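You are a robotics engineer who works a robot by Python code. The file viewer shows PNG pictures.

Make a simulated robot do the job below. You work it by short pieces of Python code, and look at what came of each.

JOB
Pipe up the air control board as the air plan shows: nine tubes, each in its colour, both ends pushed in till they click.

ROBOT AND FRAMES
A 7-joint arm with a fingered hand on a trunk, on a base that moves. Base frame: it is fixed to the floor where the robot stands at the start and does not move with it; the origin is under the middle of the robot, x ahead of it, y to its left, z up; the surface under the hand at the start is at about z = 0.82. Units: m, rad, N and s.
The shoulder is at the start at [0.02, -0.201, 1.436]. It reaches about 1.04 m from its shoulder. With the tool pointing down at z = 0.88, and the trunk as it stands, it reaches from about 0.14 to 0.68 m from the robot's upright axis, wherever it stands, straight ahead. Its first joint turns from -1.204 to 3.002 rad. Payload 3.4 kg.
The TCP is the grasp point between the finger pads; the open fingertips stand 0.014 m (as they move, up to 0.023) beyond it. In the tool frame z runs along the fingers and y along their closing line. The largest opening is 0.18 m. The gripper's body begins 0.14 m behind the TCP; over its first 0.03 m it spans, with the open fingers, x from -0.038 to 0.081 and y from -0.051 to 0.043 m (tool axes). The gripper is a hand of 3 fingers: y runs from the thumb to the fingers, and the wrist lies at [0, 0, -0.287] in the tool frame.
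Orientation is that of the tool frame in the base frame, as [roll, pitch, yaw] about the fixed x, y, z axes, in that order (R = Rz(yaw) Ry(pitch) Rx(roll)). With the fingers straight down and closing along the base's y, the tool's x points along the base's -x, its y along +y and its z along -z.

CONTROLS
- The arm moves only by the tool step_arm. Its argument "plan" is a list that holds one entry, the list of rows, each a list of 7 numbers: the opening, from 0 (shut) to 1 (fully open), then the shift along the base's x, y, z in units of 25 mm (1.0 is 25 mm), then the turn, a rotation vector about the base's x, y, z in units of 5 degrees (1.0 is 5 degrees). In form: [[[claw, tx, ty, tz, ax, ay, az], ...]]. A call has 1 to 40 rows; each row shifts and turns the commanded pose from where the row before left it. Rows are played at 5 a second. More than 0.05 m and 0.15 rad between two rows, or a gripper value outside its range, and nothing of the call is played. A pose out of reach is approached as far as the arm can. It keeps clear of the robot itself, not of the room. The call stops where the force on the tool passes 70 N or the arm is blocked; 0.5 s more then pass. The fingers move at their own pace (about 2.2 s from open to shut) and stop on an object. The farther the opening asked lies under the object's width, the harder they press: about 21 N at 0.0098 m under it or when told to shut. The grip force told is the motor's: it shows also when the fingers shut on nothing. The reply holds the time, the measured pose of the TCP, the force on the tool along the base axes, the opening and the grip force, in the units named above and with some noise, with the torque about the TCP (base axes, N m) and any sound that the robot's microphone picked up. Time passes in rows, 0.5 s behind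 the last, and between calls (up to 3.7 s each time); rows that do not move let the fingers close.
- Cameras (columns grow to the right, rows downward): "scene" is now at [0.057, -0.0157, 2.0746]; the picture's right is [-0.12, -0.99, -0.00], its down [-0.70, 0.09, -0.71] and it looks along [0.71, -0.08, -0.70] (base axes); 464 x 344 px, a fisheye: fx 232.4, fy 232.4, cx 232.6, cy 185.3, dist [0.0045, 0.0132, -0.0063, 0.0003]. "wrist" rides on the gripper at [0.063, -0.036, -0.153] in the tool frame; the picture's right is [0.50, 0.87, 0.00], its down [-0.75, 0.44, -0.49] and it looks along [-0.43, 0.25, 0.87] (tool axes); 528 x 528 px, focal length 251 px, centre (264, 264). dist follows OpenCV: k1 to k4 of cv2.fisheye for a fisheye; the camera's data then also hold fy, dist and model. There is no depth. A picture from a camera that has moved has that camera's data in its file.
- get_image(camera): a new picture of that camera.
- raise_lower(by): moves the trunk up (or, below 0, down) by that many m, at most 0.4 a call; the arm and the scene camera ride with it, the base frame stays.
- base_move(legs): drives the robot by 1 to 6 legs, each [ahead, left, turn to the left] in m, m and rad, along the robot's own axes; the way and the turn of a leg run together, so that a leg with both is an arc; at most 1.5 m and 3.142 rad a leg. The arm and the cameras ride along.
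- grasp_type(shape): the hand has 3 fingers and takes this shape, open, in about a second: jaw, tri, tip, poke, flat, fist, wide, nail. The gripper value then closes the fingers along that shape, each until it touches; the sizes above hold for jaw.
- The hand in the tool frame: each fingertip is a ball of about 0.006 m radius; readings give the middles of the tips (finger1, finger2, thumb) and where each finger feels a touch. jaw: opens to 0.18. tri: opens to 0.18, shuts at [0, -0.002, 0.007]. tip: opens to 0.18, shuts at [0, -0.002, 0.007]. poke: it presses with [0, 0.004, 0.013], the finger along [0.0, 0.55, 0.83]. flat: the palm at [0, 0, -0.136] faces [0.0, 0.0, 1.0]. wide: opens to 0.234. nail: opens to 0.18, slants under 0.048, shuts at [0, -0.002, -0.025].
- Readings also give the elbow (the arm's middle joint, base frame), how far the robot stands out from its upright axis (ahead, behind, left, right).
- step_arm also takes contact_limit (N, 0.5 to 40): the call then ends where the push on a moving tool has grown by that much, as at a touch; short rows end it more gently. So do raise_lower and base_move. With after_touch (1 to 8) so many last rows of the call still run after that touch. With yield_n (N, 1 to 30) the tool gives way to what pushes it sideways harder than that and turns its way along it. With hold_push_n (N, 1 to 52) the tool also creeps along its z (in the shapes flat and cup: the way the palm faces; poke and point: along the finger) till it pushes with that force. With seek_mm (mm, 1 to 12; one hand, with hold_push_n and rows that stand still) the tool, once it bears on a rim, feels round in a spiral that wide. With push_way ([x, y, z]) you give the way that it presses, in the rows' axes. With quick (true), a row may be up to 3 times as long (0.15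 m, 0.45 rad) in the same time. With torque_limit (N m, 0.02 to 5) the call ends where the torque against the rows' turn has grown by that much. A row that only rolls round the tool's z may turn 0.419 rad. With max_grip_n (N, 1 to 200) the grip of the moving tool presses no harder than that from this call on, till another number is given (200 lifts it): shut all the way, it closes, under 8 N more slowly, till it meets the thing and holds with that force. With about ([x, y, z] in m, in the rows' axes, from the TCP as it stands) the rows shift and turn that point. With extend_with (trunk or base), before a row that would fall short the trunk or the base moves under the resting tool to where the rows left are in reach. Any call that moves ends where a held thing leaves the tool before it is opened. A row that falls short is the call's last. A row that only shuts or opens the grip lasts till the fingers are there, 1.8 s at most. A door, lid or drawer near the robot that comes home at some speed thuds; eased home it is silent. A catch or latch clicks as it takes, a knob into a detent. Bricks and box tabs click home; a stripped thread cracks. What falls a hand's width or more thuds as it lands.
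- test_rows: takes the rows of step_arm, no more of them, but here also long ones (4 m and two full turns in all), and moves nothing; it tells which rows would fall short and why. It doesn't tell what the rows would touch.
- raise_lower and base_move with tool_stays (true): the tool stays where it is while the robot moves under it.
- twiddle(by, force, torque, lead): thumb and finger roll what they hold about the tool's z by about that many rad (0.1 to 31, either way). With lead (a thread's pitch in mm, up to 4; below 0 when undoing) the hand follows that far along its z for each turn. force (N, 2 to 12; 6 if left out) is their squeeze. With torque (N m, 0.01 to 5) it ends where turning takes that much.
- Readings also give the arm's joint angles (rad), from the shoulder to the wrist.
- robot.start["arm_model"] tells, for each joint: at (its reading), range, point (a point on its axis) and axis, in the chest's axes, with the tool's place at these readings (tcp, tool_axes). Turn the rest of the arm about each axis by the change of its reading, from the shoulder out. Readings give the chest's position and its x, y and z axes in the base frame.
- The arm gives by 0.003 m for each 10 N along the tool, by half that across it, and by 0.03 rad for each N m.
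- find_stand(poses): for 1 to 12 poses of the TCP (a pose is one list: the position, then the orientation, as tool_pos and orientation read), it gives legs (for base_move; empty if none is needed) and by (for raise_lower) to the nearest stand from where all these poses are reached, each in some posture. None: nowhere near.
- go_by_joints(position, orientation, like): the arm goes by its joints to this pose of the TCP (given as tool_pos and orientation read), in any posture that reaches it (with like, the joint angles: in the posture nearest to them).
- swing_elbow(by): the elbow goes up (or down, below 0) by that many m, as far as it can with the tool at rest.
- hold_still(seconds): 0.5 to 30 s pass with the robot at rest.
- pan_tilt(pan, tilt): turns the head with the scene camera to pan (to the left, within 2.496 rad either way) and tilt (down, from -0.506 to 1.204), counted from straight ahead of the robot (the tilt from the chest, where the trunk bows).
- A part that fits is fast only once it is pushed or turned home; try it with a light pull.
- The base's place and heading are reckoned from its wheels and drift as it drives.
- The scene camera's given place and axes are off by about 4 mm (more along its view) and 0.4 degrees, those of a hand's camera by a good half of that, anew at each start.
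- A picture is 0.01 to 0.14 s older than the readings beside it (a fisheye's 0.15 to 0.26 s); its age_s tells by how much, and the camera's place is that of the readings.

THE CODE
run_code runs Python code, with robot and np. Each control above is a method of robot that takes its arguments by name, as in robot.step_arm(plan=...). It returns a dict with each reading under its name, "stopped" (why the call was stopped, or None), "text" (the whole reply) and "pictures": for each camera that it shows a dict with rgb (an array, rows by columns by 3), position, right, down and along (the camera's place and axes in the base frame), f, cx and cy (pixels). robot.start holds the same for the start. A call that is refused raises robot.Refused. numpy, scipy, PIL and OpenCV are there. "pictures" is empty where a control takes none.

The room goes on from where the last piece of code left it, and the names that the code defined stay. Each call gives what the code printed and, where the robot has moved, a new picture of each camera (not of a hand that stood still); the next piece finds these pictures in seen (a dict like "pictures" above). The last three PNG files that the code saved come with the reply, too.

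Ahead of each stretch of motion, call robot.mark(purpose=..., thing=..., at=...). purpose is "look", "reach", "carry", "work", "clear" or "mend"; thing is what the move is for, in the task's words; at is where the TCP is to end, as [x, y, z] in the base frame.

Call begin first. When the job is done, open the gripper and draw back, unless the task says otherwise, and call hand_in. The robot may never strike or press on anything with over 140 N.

Request:
begin()

```text
The code runs in /workdir/runs/start0.
time_s: 0.0
tool_pos: [0.4428, 0.0219, 1.0883]
orientation: [3.141, -0.001, -3.141]
ft_force: [-0.8, 0.2, -1.0]
ft_torque: [0.0, -0.02, 0.0]
gripper_width: 0.18
finger_force: 0.0
shape: jaw
fingertips: [[0.0826, 0.0481, 0.0073], [-0.0833, 0.048, 0.0068], [0.0004, -0.0963, 0.0067]]
joint angles: [1.216, 0.422, -1.381, 2.11, 1.311, -1.77, 0.059]
elbow: [0.364, -0.3316, 1.3185]
trunk travel left (down, up): [-0.542, 0.0]
robot x, y, heading: [0.0035, -0.0011, -0.002]
stands out: [0.536, 0.276, 0.259, 0.402]
chest position: [0.0039, -0.0041, 1.4356]
chest axes: [[1.0, 0.0, -0.0019], [0.0, 1.0, 0.0028], [0.0019, -0.0028, 1.0]]
head pan, tilt: [-0.12, 0.777]
at 0 s; pictures: scene, wrist
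```

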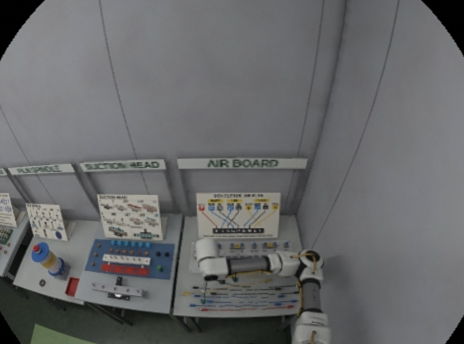

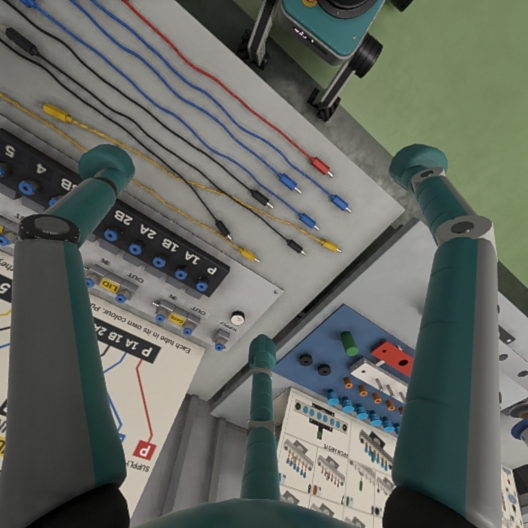

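```python
import numpy as np, cv2, json
from PIL import Image
s=robot.start
print(s.keys())
for k,v in s['pictures'].items():
    print(k,{a:b for a,b in v.items() if a!='rgb'})
print(s['arm_model'])
print(s.get('text'))
def up(rgb,box=None,k=3,name='a.png'):
    im=Image.fromarray(rgb)
    if box: im=im.crop(box)
    im=im.resize((int(im.width*k),int(im.height*k)),Image.LANCZOS)
    im.save(name)
up(s['pictures']['scene']['rgb'],(160,170,330,330),7,'a.png')
up(s['pictures']['wrist']['rgb'],None,2.4,'b.png')
```

```text
dict_keys(['stopped', 'text', 'time_s', 'tool_pos', 'orientation', 'ft_force', 'ft_torque', 'gripper_width', 'finger_force', 'shape', 'fingertips', 'joint angles', 'elbow', 'trunk travel left (down, up)', 'robot x, y, heading', 'stands out', 'chest position', 'chest axes', 'head pan, tilt', 'pictures', 'arm_model'])
scene {'position': array([ 0.057 , -0.0157,  2.0746]), 'right': array([-0.121 , -0.9927, -0.0024]), 'down': array([-0.698 ,  0.0868, -0.7108]), 'along': array([ 0.7058, -0.0843, -0.7033]), 'f': 232.4, 'cx': 232.6, 'cy': 185.3, 'fy': 232.4, 'dist': array([ 0.0045,  0.0132, -0.0063,  0.0003]), 'model': 'fisheye', 'age_s': 0.205}
wrist {'position': array([ 0.3795, -0.0137,  1.2425]), 'right': array([-5.007e-01,  8.656e-01,  8.000e-04]), 'down': array([0.7544, 0.4359, 0.4907]), 'along': array([ 0.4243,  0.2462, -0.8713]), 'f': 251.3, 'cx': 264.0, 'cy': 264.0, 'age_s': 0.024}
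{'at': [1.21684, 0.42237, -1.38021, 2.1094, 1.31039, -1.76889, 0.05986], 'range': [[-1.15192, 2.96706], [-0.40143, 2.56563], [-2.56563, 2.56563], [0.03491, 2.51327], [-2.86234, 2.86234], [-2.00713, 2.00713], [-3.00197, 3.00197]], 'point': [[0.0159, -0.1221, 0.0009], [0.0159, -0.197, 0.0011], [0.1148, -0.2444, -0.035], [0.3597, -0.3263, -0.118], [0.3839, -0.2115, -0.1041], [0.4359, 0.029, -0.0575], [0.4361, 0.0288, -0.1125]], 'axis': [[0.0, -1.0, 0.0028], [-0.344, -0.0026, -0.939], [0.8565, -0.4108, -0.3126], [0.2648, -0.1702, 0.9492], [-0.059, 0.9796, 0.1921], [0.9982, 0.0594, 0.0034], [0.0036, -0.0046, -1.0]], 'slides': [False, False, False, False, False, False, False], 'tcp': [0.437, 0.0277, -0.3447], 'tool_axes': [[-1.0, 0.0003, -0.0036], [0.0004, 1.0, -0.0046], [0.0036, -0.0046, -1.0]]}
time_s: 0.0
tool_pos: [0.4428, 0.0219, 1.0883]
orientation: [3.141, -0.001, -3.141]
ft_force: [-0.8, 0.2, -1.0]
ft_torque: [0.0, -0.02, 0.0]
gripper_width: 0.18
finger_force: 0.0
shape: jaw
fingertips: [[0.0826, 0.0481, 0.0073], [-0.0833, 0.048, 0.0068], [0.0004, -0.0963, 0.0067]]
joint angles: [1.216, 0.422, -1.381, 2.11, 1.311, -1.77, 0.059]
elbow: [0.364, -0.3316, 1.3185]
trunk travel left (down, up): [-0.542, 0.0]
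robot x, y, heading: [0.0035, -0.0011, -0.002]
stands out: [0.536, 0.276, 0.259, 0.402]
chest position: [0.0039, -0.0041, 1.4356]
chest axes: [[1.0, 0.0, -0.0019], [0.0, 1.0, 0.0028], [0.0019, -0.0028, 1.0]]
head pan, tilt: [-0.12, 0.777]
at 0 s; pictures: a.png, b.png
```

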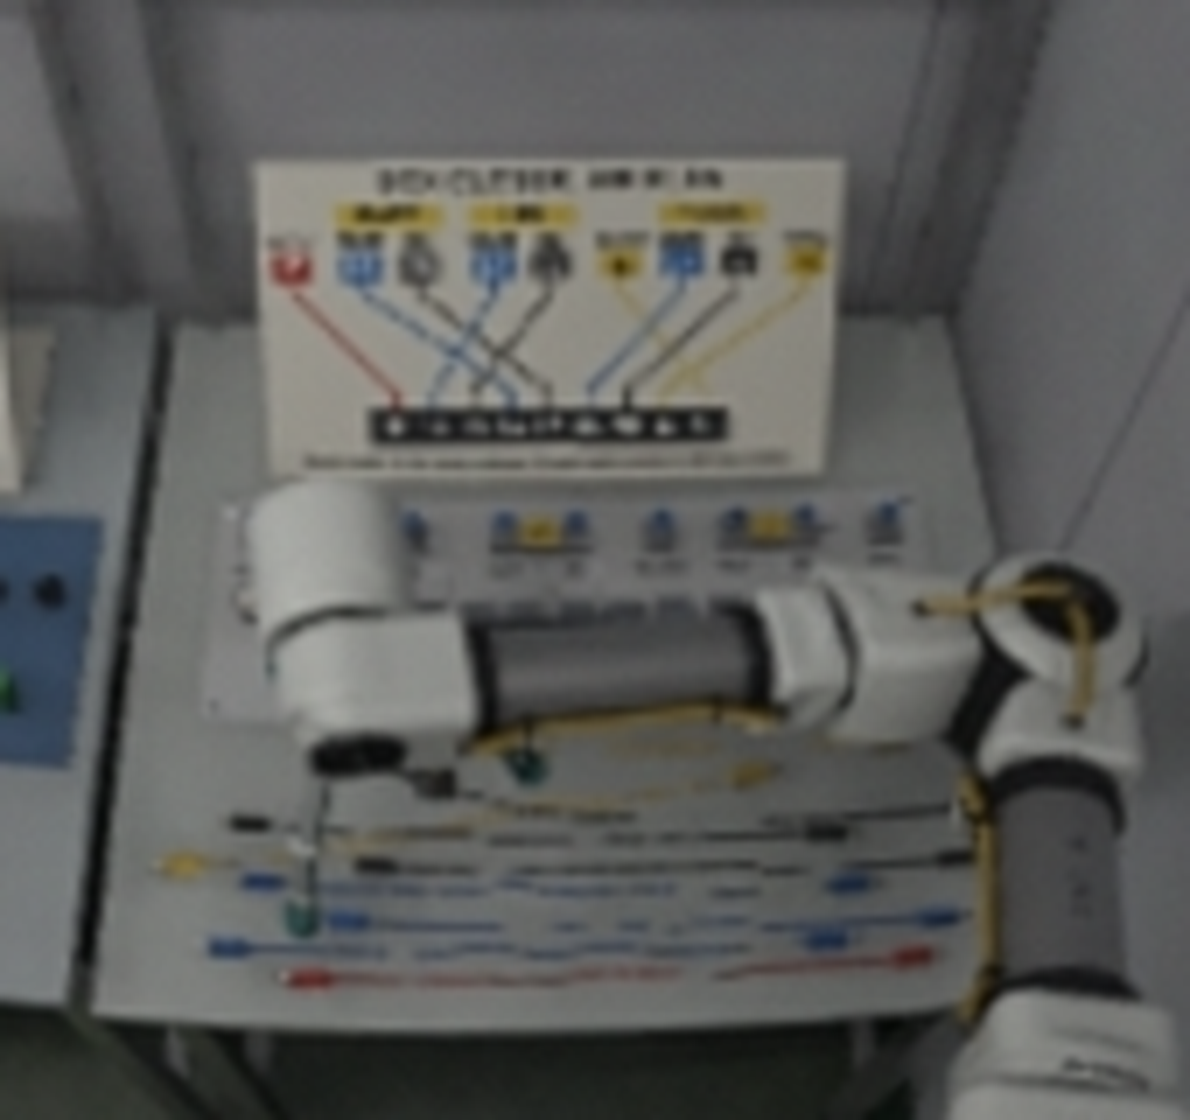

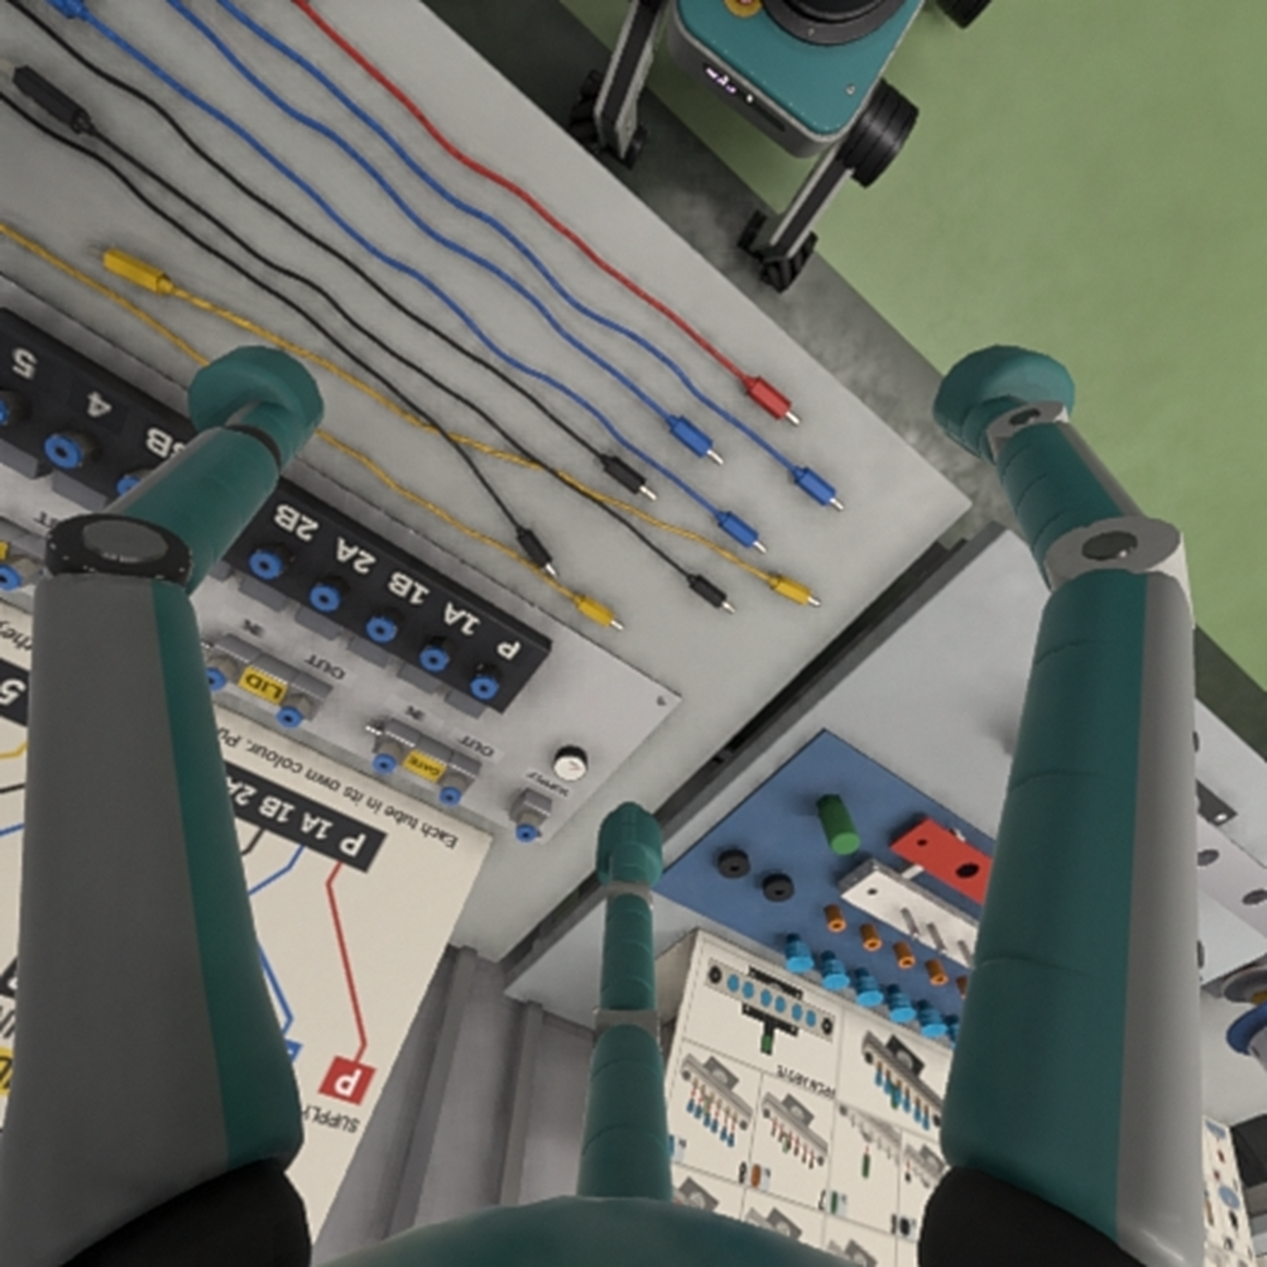

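```python
from scipy.spatial.transform import Rotation as Rot
def proj(cam,P):
    P=np.asarray(P,float); d=P-cam['position']
    x=d@cam['right']; y=d@cam['down']; z=d@cam['along']
    if cam.get('model')=='fisheye':
        r=np.hypot(x,y); th=np.arctan2(r,z); k=cam['dist']
        td=th*(1+k[0]*th**2+k[1]*th**4+k[2]*th**6+k[3]*th**8)
        sc=td/np.maximum(r,1e-9)
        return np.stack([cam['cx']+cam['f']*x*sc,cam['cy']+cam['fy']*y*sc],-1)
    zz=np.where(z>1e-3,z,1e-3)
    return np.stack([cam['cx']+cam['f']*x/zz,cam['cy']+cam['f']*y/zz],-1)
def ray(cam,u,v):
    a=(u-cam['cx'])/cam['f']; b=(v-cam['cy'])/cam.get('fy',cam['f'])
    if cam.get('model')=='fisheye':
        td=np.hypot(a,b); th=td; k=cam['dist']
        for _ in range(20): th=td/(1+k[0]*th**2+k[1]*th**4+k[2]*th**6+k[3]*th**8)
        d=np.array([a/td*np.sin(th),b/td*np.sin(th),np.cos(th)])
    else: d=np.array([a,b,1.])
    w=d[0]*cam['right']+d[1]*cam['down']+d[2]*cam['along']
    return w/np.linalg.norm(w)
def hit(cam,u,v,z):
    r=ray(cam,u,v); t=(z-cam['position'][2])/r[2]; return cam['position']+t*r
def tri(obs):
    A=np.zeros((3,3));b=np.zeros(3)
    for cam,u,v in obs:
        r=ray(cam,u,v); M=np.eye(3)-np.outer(r,r); A+=M; b+=M@cam['position']
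    P=np.linalg.solve(A,b)
    return P,[np.round(proj(c,P)-[u,v],2) for c,u,v in obs]
def ortho(cam,z,x0,x1,y0,y1,res=0.0007,name=None,grid=0.05):
    # picture: up=+x, left=+y
    xs=np.arange(x1,x0,-res); ys=np.arange(y1,y0,-res)
    X,Y=np.meshgrid(xs,ys,indexing='ij')
    uv=proj(cam,np.stack([X,Y,np.full_like(X,z)],-1)).astype(np.float32)
    im=cv2.remap(np.ascontiguousarray(cam['rgb']),uv[...,0]-OFF,uv[...,1]-OFF,cv2.INTER_CUBIC)
    if grid:
        for gx in np.arange(np.ceil(x0/grid)*grid,x1,grid):
            r=int(round((x1-gx)/res)); cv2.line(im,(0,r),(12,r),(255,0,255),1); cv2.putText(im,'%.3f'%gx,(14,r+4),0,0.4,(255,0,255),1)
            for gy in np.arange(np.ceil(y0/grid)*grid,y1,grid):
                c=int(round((y1-gy)/res)); cv2.drawMarker(im,(c,r),(255,0,255),cv2.MARKER_CROSS,5,1)
        for gy in np.arange(np.ceil(y0/grid)*grid,y1,grid):
            c=int(round((y1-gy)/res)); cv2.line(im,(c,0),(c,12),(255,0,255),1); cv2.putText(im,'%.3f'%gy,(c-20,24),0,0.4,(255,0,255),1)
    if name: Image.fromarray(im).save(name)
    return im
OFF=0.5
W0=s['pictures']['wrist']; S0=s['pictures']['scene']
ortho(W0,0.825,0.2,0.85,-0.5,0.3,0.0006,'a.png');ortho(S0,0.825,0.2,0.85,-0.5,0.3,0.0006,'b.png')
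print(tri([(W0,970/2.4,505/2.4),(S0,160+92/7,170+1013/7)]))
print(tri([(W0,770/2.4,398/2.4),(S0,160+310/7,170+978/7)]))
print(tri([(W0,815/2.4,486/2.4),(S0,160+228/7,170+947/7)]))
print(tri([(W0,790/2.4,588/2.4),(S0,160+180/7,170+864/7)]))
```

```text
(array([0.37610878, 0.26563549, 0.81896136]), [array([-0.14,  2.54]), array([0.46, 0.66])])
(array([0.38811189, 0.09085388, 0.85009358]), [array([1.29, 3.09]), array([0.8 , 0.45])])
(array([0.42009112, 0.1539655 , 0.83613336]), [array([0.24, 3.21]), array([0.63, 0.73])])
(array([0.49632286, 0.19328778, 0.81856201]), [array([-0.81,  3.13]), array([0.36, 1.  ])])
at 0 s; pictures: a.png, b.png
```

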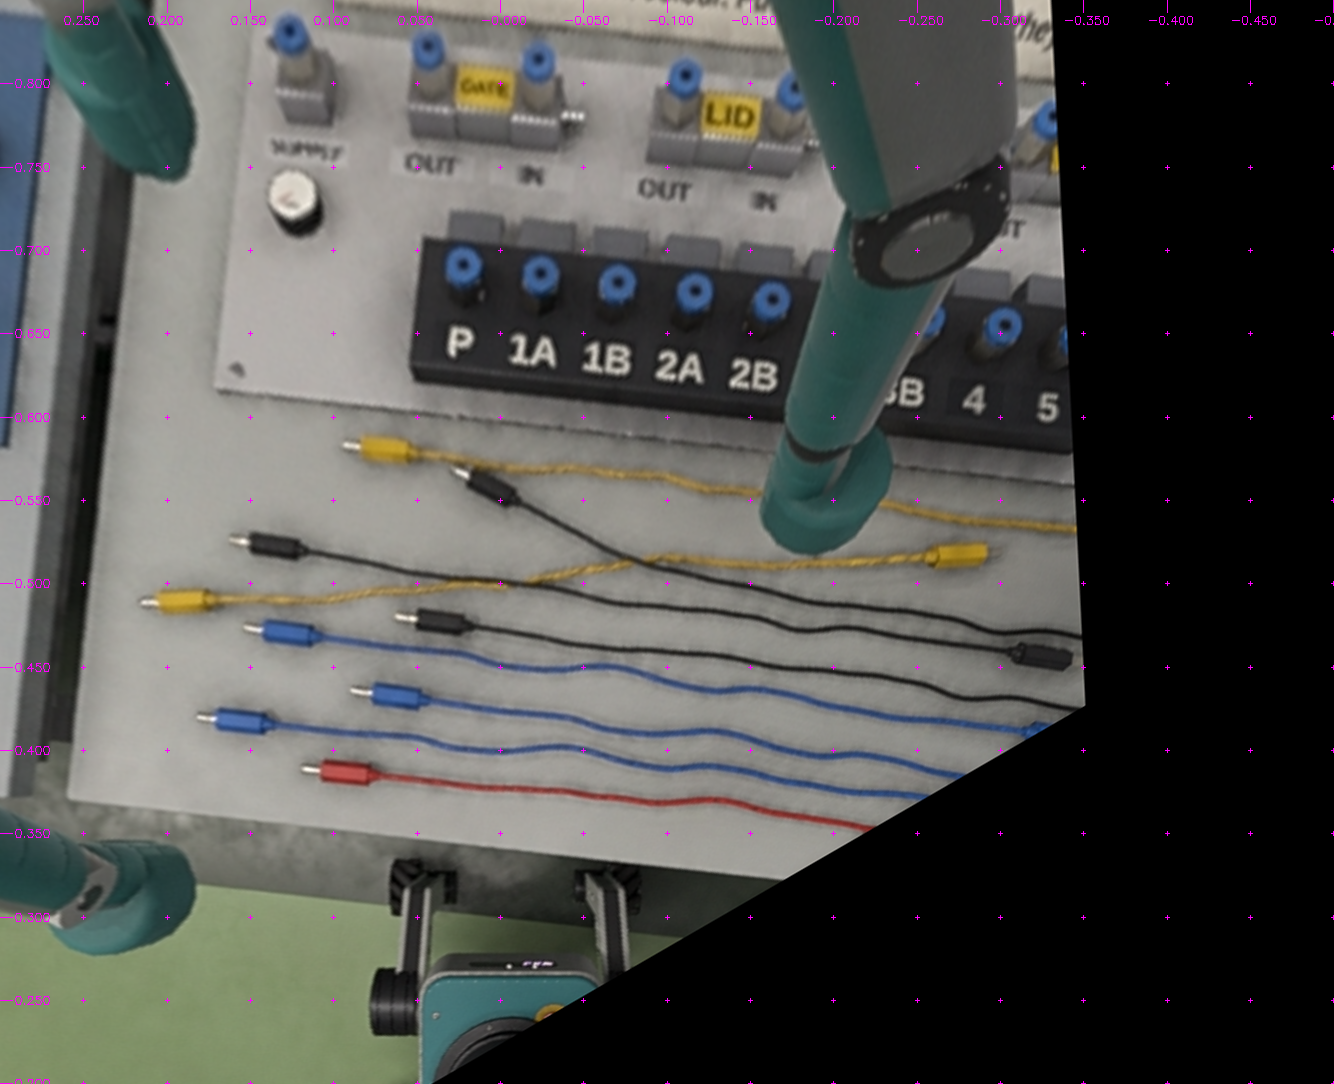

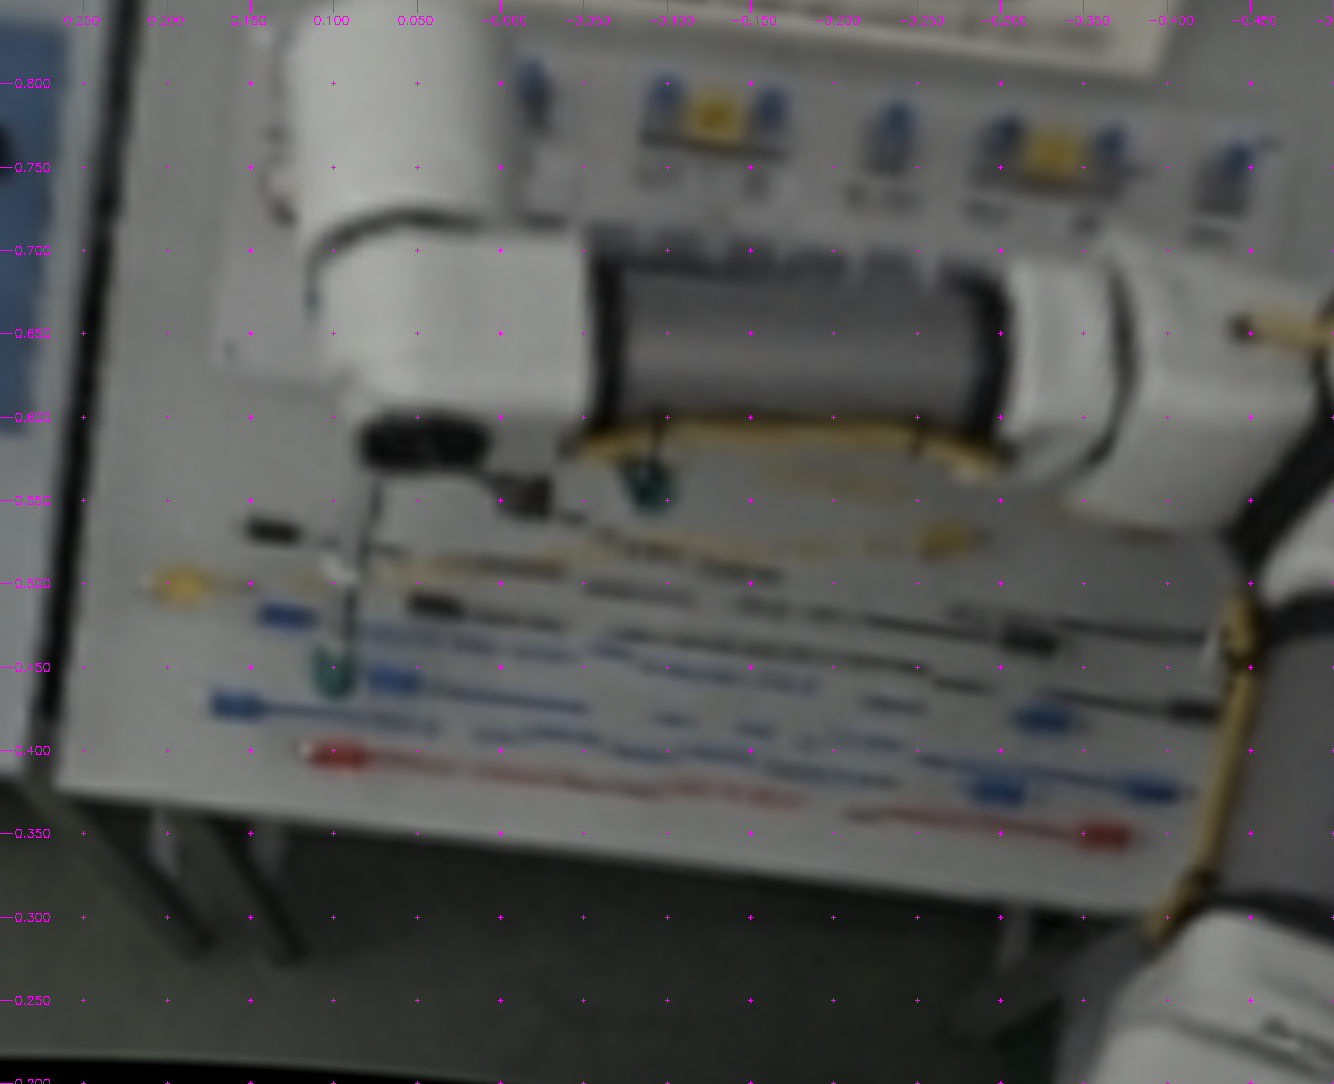

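```python
def pose(r):
    return np.array(r['tool_pos'],float), Rot.from_euler('xyz',r['orientation']).as_matrix()
p0,R0=pose(s)
ims=[robot.get_image(camera='wrist') for _ in range(6)]
print(ims[0].keys(), ims[0]['text'])
avg=np.mean([i['pictures']['wrist']['rgb'].astype(float) for i in ims],0).astype(np.uint8)
def crop(cam,box,k,pts=(),rgb=None,name=None,circ=()):
    im=Image.fromarray(cam['rgb'] if rgb is None else rgb).crop(box)
    im=np.array(im.resize((int(im.width*k),int(im.height*k)),Image.BICUBIC))
    for P in pts:
        u,v=proj(cam,P); cv2.drawMarker(im,(int((u-box[0])*k),int((v-box[1])*k)),(255,0,255),cv2.MARKER_CROSS,9,1)
    for P,rad in circ:
        u,v=proj(cam,P); d=(P-cam['position'])@cam['along']
        cv2.circle(im,(int((u-box[0])*k),int((v-box[1])*k)),int(rad/d*cam['f']*k),(255,255,0),1)
    if name: Image.fromarray(im).save(name)
    return im
tips=[p0+R0@np.array(t) for t in s['fingertips']]
a=crop(W0,(270,140,370,240),6,rgb=avg)
b=crop(W0,(380,130,480,230),6,rgb=avg,circ=[(t,0.006) for t in tips])
c=crop(W0,(215,320,315,420),6,rgb=avg,circ=[(t,0.006) for t in tips])
d=crop(W0,(0,70,140,210),600/140,rgb=avg,circ=[(t,0.006) for t in tips])
Image.fromarray(np.vstack([np.hstack([a,b]),np.hstack([c,d])])).save('a.png')
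for uv in [(300,215),(312,250),(303,316),(347,0)]:
    print(uv,hit(S0,*uv,0.82))
```

```text
dict_keys(['stopped', 'text', 'taken', 'pictures']) taken
(300, 215) [ 0.96457616 -0.59835115  0.82      ]
(312, 250) [ 0.67903213 -0.59241366  0.82      ]
(303, 316) [ 0.28193616 -0.41978482  0.82      ]
(347, 0) [-17.24272144  10.74135564   0.82      ]
at 0 s; pictures: a.png
```

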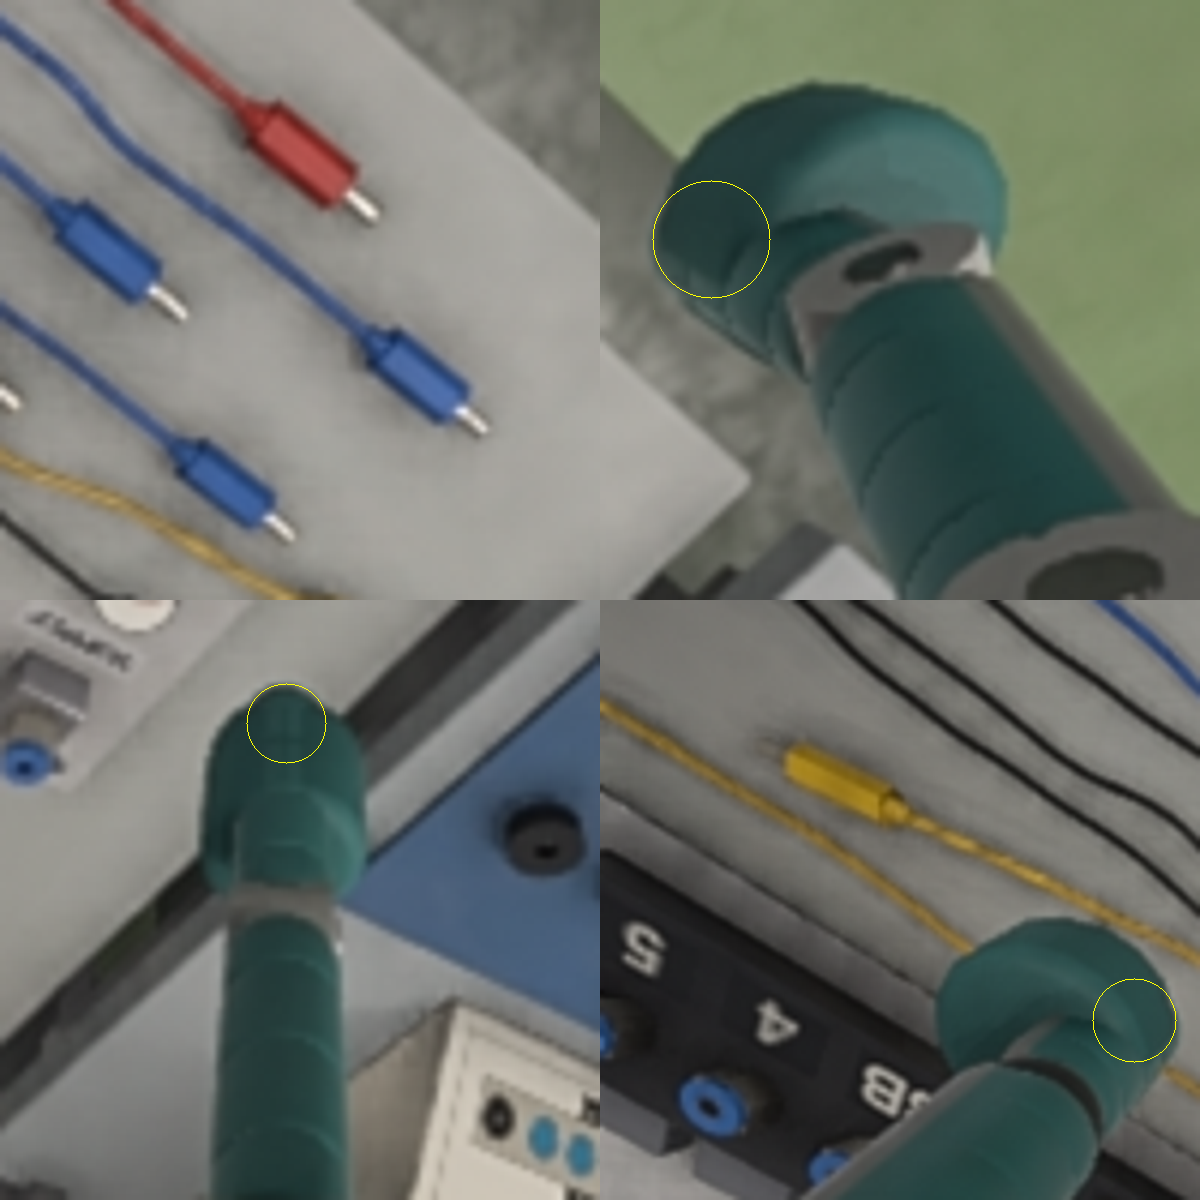

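```python
AM=s['arm_model']; q_at=np.array(AM['at']); q_rng=np.array(AM['range']); J_pt=np.array(AM['point']); J_ax=np.array(AM['axis']); J_ax/=np.linalg.norm(J_ax,axis=1)[:,None]
def fk(q,r=None,full=False):
    r=r or last
    Rm=np.eye(3); t=np.zeros(3); pts=[]; axs=[]
    for i in range(7):
        p=Rm@J_pt[i]+t; a=Rm@J_ax[i]; pts.append(p); axs.append(a)
        Ri=Rot.from_rotvec(a*(q[i]-q_at[i])).as_matrix()
        Rm=Ri@Rm; t=Ri@(t-p)+p
    C=np.array(r['chest axes']).T; c=np.array(r['chest position'])
    P=C@(Rm@np.array(AM['tcp'])+t)+c; Rr=C@Rm@np.array(AM['tool_axes']).T
    if full: return P,Rr,np.array(pts)@C.T+c,np.array(axs)@C.T
    return P,Rr
last=s
print(fk(q_at,full=True))
def ik(P,Rt,q0,r=None,it=100):
    q=np.array(q0,float)
    for _ in range(it):
        p,Rr,pts,axs=fk(q,r,True)
        e=np.r_[P-p,0.3*Rot.from_matrix(Rt@Rr.T).as_rotvec()]
        if np.linalg.norm(e)<2e-4: break
        J=np.vstack([np.cross(axs,p-pts).T,0.3*axs.T])
        dq=J.T@np.linalg.solve(J@J.T+1e-4*np.eye(6),e)
        dq*=min(1,0.2/np.abs(dq).max())
        q=np.clip(q+dq,q_rng[:,0]+0.03,q_rng[:,1]-0.03)
    return q,np.linalg.norm(e)
Z=np.array([0,0,1.])
FAZ={'f1':np.radians(30),'f2':np.radians(150),'th':np.radians(-90)}
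def Rfrom(z,u3,third):
    z=z/np.linalg.norm(z); u3=u3-z*(u3@z); u3/=np.linalg.norm(u3); v=np.cross(z,u3); a=FAZ[third]
    x=np.cos(a)*u3-np.sin(a)*v; return np.stack([x,np.cross(z,x),z],1)
def Rpick(yaw,t,third):
    a=np.array([np.cos(yaw),np.sin(yaw),0]); t=np.radians(t)
    return Rfrom(-Z*np.cos(t)+a*np.sin(t),a*np.cos(t)+Z*np.sin(t),third)
def Rins(yaw,b,third):
    # tool z leans toward yaw by b from straight down; pin is straight down
    h=np.array([np.cos(yaw),np.sin(yaw),0]); b=np.radians(b)
    return Rfrom(-Z*np.cos(b)+h*np.sin(b),-h*np.cos(b)-Z*np.sin(b),third)
def eul(R): return Rot.from_matrix(R).as_euler('xyz').tolist()
def follow(P0,R0,P1,R1,q,n=25,r=None):
    rv=Rot.from_matrix(R1@R0.T).as_rotvec(); worst=0
    for k in range(1,n+1):
        q,e=ik(P0+(P1-P0)*k/n,Rot.from_rotvec(rv*k/n).as_matrix()@R0,q,r); worst=max(worst,e)
    return q,worst
for third in ['th','f1','f2']:
    for nm,P,yaw in [('Rfar',(0.52,-0.39,0.83),-96),('Rnear',(0.345,-0.36,0.83),-96),('Lfar',(0.58,0.07,0.83),84),('Lnear',(0.385,0.09,0.83),84)]:
        Rt=Rpick(np.radians(yaw),45,third)
        q,e=follow(p0,R0,np.array(P),Rt,q_at); print(third,nm,np.round(q,2),round(e,4),np.round(fk(q,full=True)[2][3],2))
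print(hit(W0,620/2.4,130/2.4,0.05),hit(W0,778/2.4,250/2.4,0.05),hit(W0,730/2.4,100/2.4,0.25))
print(robot.find_stand(poses=[[0.77,0.11,0.88]+eul(R0),[0.72,-0.42,0.88]+eul(R0)]))
```

```text
(array([0.44024507, 0.02456516, 1.09014726]), array([[-1.00000684e+00,  3.91260000e-04,  1.70000000e-03],
       [ 3.10080000e-04,  1.00001288e+00, -1.80000000e-03],
       [-1.69916000e-03, -1.80076000e-03, -1.00001972e+00]]), array([[ 0.01980171, -0.12620252,  1.43612791],
       [ 0.01980209, -0.20110308,  1.43611819],
       [ 0.1186335 , -0.248402  ,  1.39969756],
       [ 0.3633758 , -0.3300696 ,  1.31600293],
       [ 0.38760221, -0.21530852,  1.33017839],
       [ 0.43969075,  0.025061  ,  1.37735299],
       [ 0.43978625,  0.025015  ,  1.32235205]]), array([[ 5.31997915e-06, -1.00000392e+00,  4.33680869e-19],
       [-3.45773077e-01,  2.91990691e-05, -9.38323767e-01],
       [ 8.55877110e-01, -4.09910855e-01, -3.15366923e-01],
       [ 2.66594453e-01, -1.72851907e-01,  9.48188215e-01],
       [-5.86350226e-02,  9.79062330e-01,  1.94955022e-01],
       [ 9.98234830e-01,  5.93921679e-02,  1.66978746e-03],
       [ 1.69997100e-03, -1.79996929e-03, -1.00000266e+00]]))
th Rfar [ 1.02  0.55 -1.89  1.32  0.85 -1.62 -0.37] 0.0 [ 0.31 -0.37  1.25]
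th Rnear [ 0.92  0.74 -1.98  1.87  0.75 -1.8   0.02] 0.0 [ 0.25 -0.44  1.24]
th Lfar [ 1.21  0.33 -2.37  1.11  0.28  0.41 -2.22] 0.0 [ 0.36 -0.3   1.29]
th Lnear [ 1.05  0.58 -2.19  1.63 -0.45 -0.02 -1.8 ] 0.0 [ 0.3  -0.39  1.25]
f1 Rfar [ 1.12  0.52 -2.07  1.33  0.96 -1.55 -2.4 ] 0.0 [ 0.33 -0.37  1.27]
f1 Rnear [ 1.06  0.7  -2.16  1.88  0.85 -1.71 -1.99] 0.0 [ 0.28 -0.43  1.27]
f1 Lfar [ 0.67  0.37 -1.09  1.27  1.41 -0.86  0.05] 0.0 [ 0.26 -0.31  1.16]
f1 Lnear [ 0.37  0.6  -1.22  1.87  0.9  -0.71  0.56] 0.0 [ 0.15 -0.4   1.13]
f2 Rfar [ 0.79  0.54 -1.51  1.27  0.57 -1.74  1.56] 0.0 [ 0.27 -0.37  1.19]
f2 Rnear [ 0.64  0.76 -1.62  1.84  0.55 -1.93  1.94] 0.0002 [ 0.2  -0.44  1.19]
f2 Lfar [ 0.86  0.42 -1.42  1.27  1.66 -0.66 -2.03] 0.0 [ 0.3  -0.33  1.2 ]
f2 Lnear [ 0.76  0.67 -1.77  1.85  0.73 -0.38 -1.1 ] 0.0 [ 0.24 -0.41  1.2 ]
[ 0.19860522 -0.14150168  0.05      ] [0.20272589 0.16388364 0.05      ] [ 0.13377438 -0.01453743  0.25      ]
{'stopped': None, 'text': 'legs: [[0.15, 0.075, 0.0], [0.0, 0.0, 0.262]]\nby: -0.2', 'legs': [[0.15, 0.075, 0.0], [0.0, 0.0, 0.262]], 'by': -0.2, 'pictures': {}}
at 0 s; pictures: scene, wrist
```

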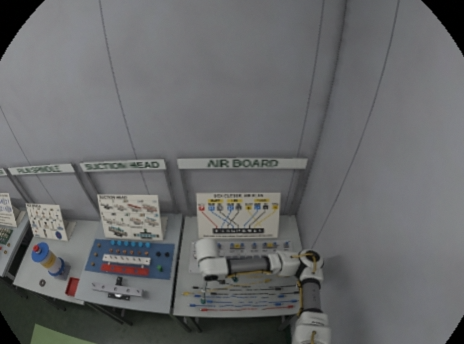

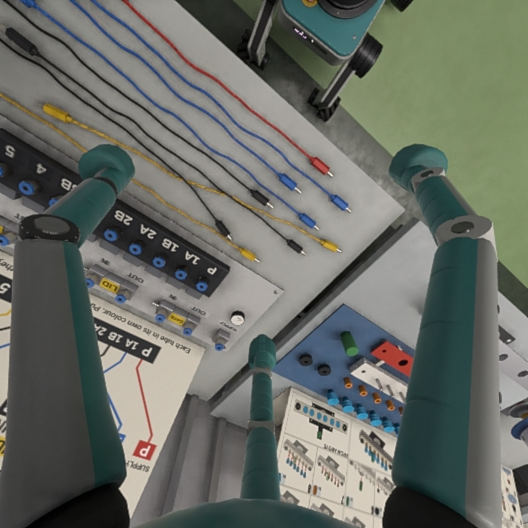

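```python
LOG=[]; claw=1.0
def rec(r,tag=''):
    global last
    if 'tool_pos' in r: last=r
    LOG.append((tag,r)); return r
def brief(r):
    print('t',r.get('time_s'),'stop',r['stopped'],'pos',r['tool_pos'],'F',r['ft_force'],'T',r['ft_torque'],'w',r['gripper_width'],'ff',r['finger_force'])
def rows_to(P0,R0_,P1,R1,c0,c1,v=0.2,w=0.9,n=None,ease=True):
    d=np.array(P1)-P0; rv=Rot.from_matrix(R1@R0_.T).as_rotvec()
    if n is None: n=int(max(2,np.ceil(np.linalg.norm(d)/v/0.2*1.3),np.ceil(np.linalg.norm(rv)/min(w,0.72)/0.2*1.3)))
    u=np.linspace(0,1,n+1); S=(0.5*u+0.5*(3*u**2-2*u**3)) if ease else u
    return [[float(c1 if c0 is None else c0+(c1-c0)*u[i+1])]+list(d*(S[i+1]-S[i])/0.025)+list(np.degrees(rv)*(S[i+1]-S[i])/5) for i in range(n)]
def step(rows,tag='',**kw):
    global claw
    rows=[[float(x) for x in r] for r in rows]
    r=robot.step_arm(plan=[rows],**kw); claw=rows[-1][0]; return rec(r,tag)
def move(P1,R1=None,c=None,v=0.2,w=0.9,n=None,tag='',**kw):
    P,Rr=pose(last); R1=Rr if R1 is None else R1; c=claw if c is None else c
    return step(rows_to(P,Rr,P1,R1,None,c,v,w,n),tag,**kw)
def snap(cam='wrist',n=5):
    ims=[robot.get_image(camera=cam)['pictures'][cam] for _ in range(n)]
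    c=dict(ims[-1]); c['rgb']=np.clip(np.mean([i['rgb'].astype(float) for i in ims],0)+0.5,0,255).astype(np.uint8)
    for k in ['position','right','down','along']: c[k]=np.mean([i[k] for i in ims],0)
    c['tool']=pose(last); c['tips']=np.array(last['fingertips']); return c
W0=snap(); 
robot.mark(purpose='reach',thing='yellow tube, right end',at=[0.52,-0.39,0.83])
r=rec(robot.grasp_type(shape='nail')); print(r['text'])
r=move([0.48,-0.16,1.04],Rpick(np.radians(-96),20,'th'),c=0.5); print(r['text'])
W1=snap(); S1=snap('scene')
ortho(W1,0.825,0.25,0.9,-0.6,0.25,0.0007,'a.png');
```

```text
time_s: 0.9
tool_pos: [0.443, 0.0219, 1.0883]
orientation: [3.141, -0.001, -3.141]
ft_force: [0.8, -0.2, 0.5]
ft_torque: [-0.03, -0.01, 0.02]
gripper_width: 0.18
finger_force: 0.0
shape: nail
fingertips: [[0.0826, 0.0481, 0.0073], [-0.0833, 0.048, 0.0068], [0.0004, -0.0963, 0.0067]]
joint angles: [1.216, 0.422, -1.379, 2.108, 1.311, -1.768, 0.058]
elbow: [0.364, -0.3316, 1.3185]
trunk travel left (down, up): [-0.542, 0.0]
robot x, y, heading: [0.0035, -0.0011, -0.002]
stands out: [0.536, 0.276, 0.259, 0.402]
chest position: [0.0039, -0.0041, 1.4356]
chest axes: [[1.0, 0.0, -0.002], [0.0, 1.0, 0.0028], [0.002, -0.0028, 1.0]]
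head pan, tilt: [-0.12, 0.777]
time_s: 3.5
tool_pos: [0.4793, -0.1607, 1.042]
orientation: [-2.794, -0.004, 3.037]
ft_force: [0.2, 0.0, -0.2]
ft_torque: [0.0, -0.01, 0.01]
gripper_width: 0.0904
finger_force: 0.1
shape: nail
fingertips: [[0.0443, 0.0257, 0.0079], [-0.0452, 0.0255, 0.0072], [0.0004, -0.0506, 0.0076]]
joint angles: [1.393, 0.609, -1.709, 2.032, 1.326, -1.775, -0.017]
elbow: [0.347, -0.3945, 1.3717]
joints allow a turn about the tool's z of: [2.967, -2.967]
trunk travel left (down, up): [-0.542, 0.0]
robot x, y, heading: [0.0035, -0.0011, -0.002]
stands out: [0.562, 0.276, 0.259, 0.47]
chest position: [0.0039, -0.0046, 1.4355]
chest axes: [[1.0, 0.0, -0.002], [0.0, 1.0, 0.0035], [0.002, -0.0035, 1.0]]
head pan, tilt: [-0.12, 0.777]
at 3 s; pictures: scene, wrist, a.png
```

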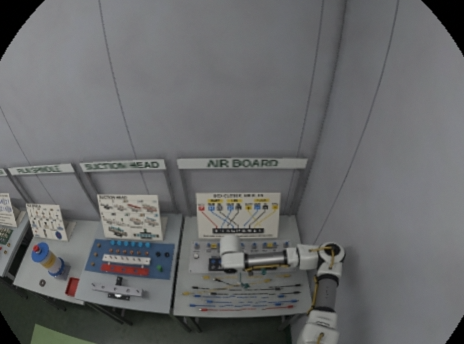

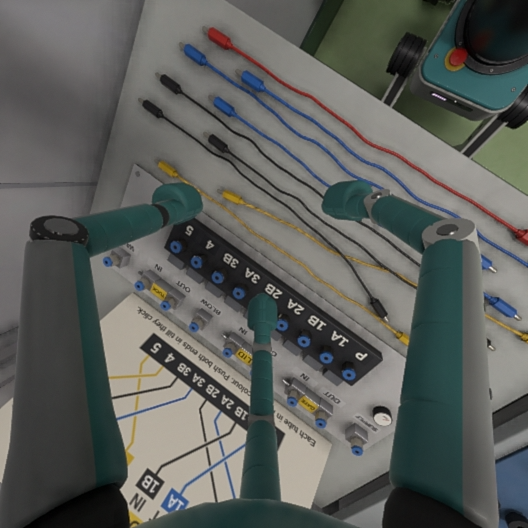

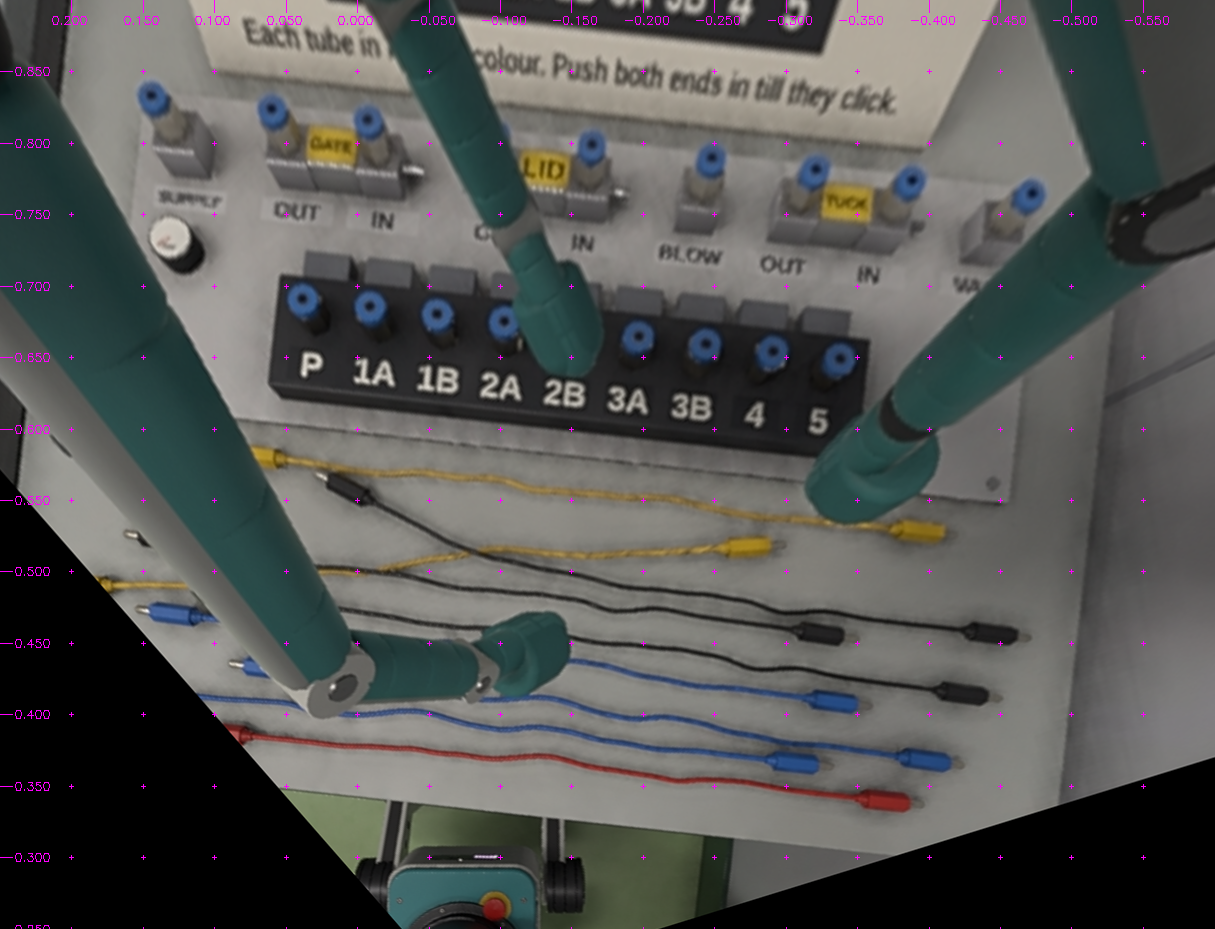

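```python
up(W1['rgb'],None,2.5,'a.png')
for uv in [(352,0),(316,62),(322,0),(298,52)]: print(uv,hit(W1,*uv,0.0),hit(W1,*uv,0.1))
def toolcam(cam):
    P,Rr=cam['tool']; c=dict(cam); c['position']=Rr.T@(cam['position']-P)
    for k in ['right','down','along']: c[k]=Rr.T@cam[k]
    return c
def profile(cam,f,off=0.0,res=0.0003):
    c=toolcam(cam); a=FAZ[f]; e=np.array([np.cos(a),np.sin(a),0]); nrm=np.cross(Z,e); nrm*=np.sign(nrm@c['position'])
    rr=np.arange(-0.01,0.13,res); zz=np.arange(-0.14,0.05,res); Zz,Rr=np.meshgrid(zz,rr,indexing='ij')
    uv=proj(c,Rr[...,None]*e+Zz[...,None]*Z+off*nrm).astype(np.float32)
    im=cv2.remap(np.ascontiguousarray(cam['rgb']),uv[...,0]-.5,uv[...,1]-.5,cv2.INTER_CUBIC)
    for g in np.arange(0,0.13,0.01):
        for h in np.arange(-0.14,0.05,0.01):
            cv2.circle(im,(int((g+0.01)/res),int((h+0.14)/res)),2 if abs(h)<1e-6 or g==0 else 1,(255,0,255),-1)
    t=cam['tips'][['f1','f2','th'].index(f)]
    cv2.circle(im,(int((t@e+0.01)/res),int((t[2]+0.14)/res)),int(0.006/res),(255,255,0),1)
    return im
Image.fromarray(np.hstack([profile(W0,'f1',0.007),profile(W1,'f1',0.007),profile(W1,'f1',0.0)])).save('b.png')
print(toolcam(W0)['position'],toolcam(W1)['position'])
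```

```text
(352, 0) [-0.10433619 -0.43101347  0.        ] [-0.06074898 -0.40637527  0.1       ]
(316, 62) [ 0.1002785  -0.46049243  0.        ] [ 0.12679456 -0.43339478  0.1       ]
(322, 0) [-0.07258237 -0.53377904  0.        ] [-0.03164442 -0.50056704  0.1       ]
(298, 52) [ 0.09562854 -0.54371916  0.        ] [ 0.12253255 -0.50967785  0.1       ]
[ 0.06347526 -0.03547112 -0.15415765] [ 0.06410149 -0.03588745 -0.1532876 ]
at 3 s; pictures: a.png, b.png
```

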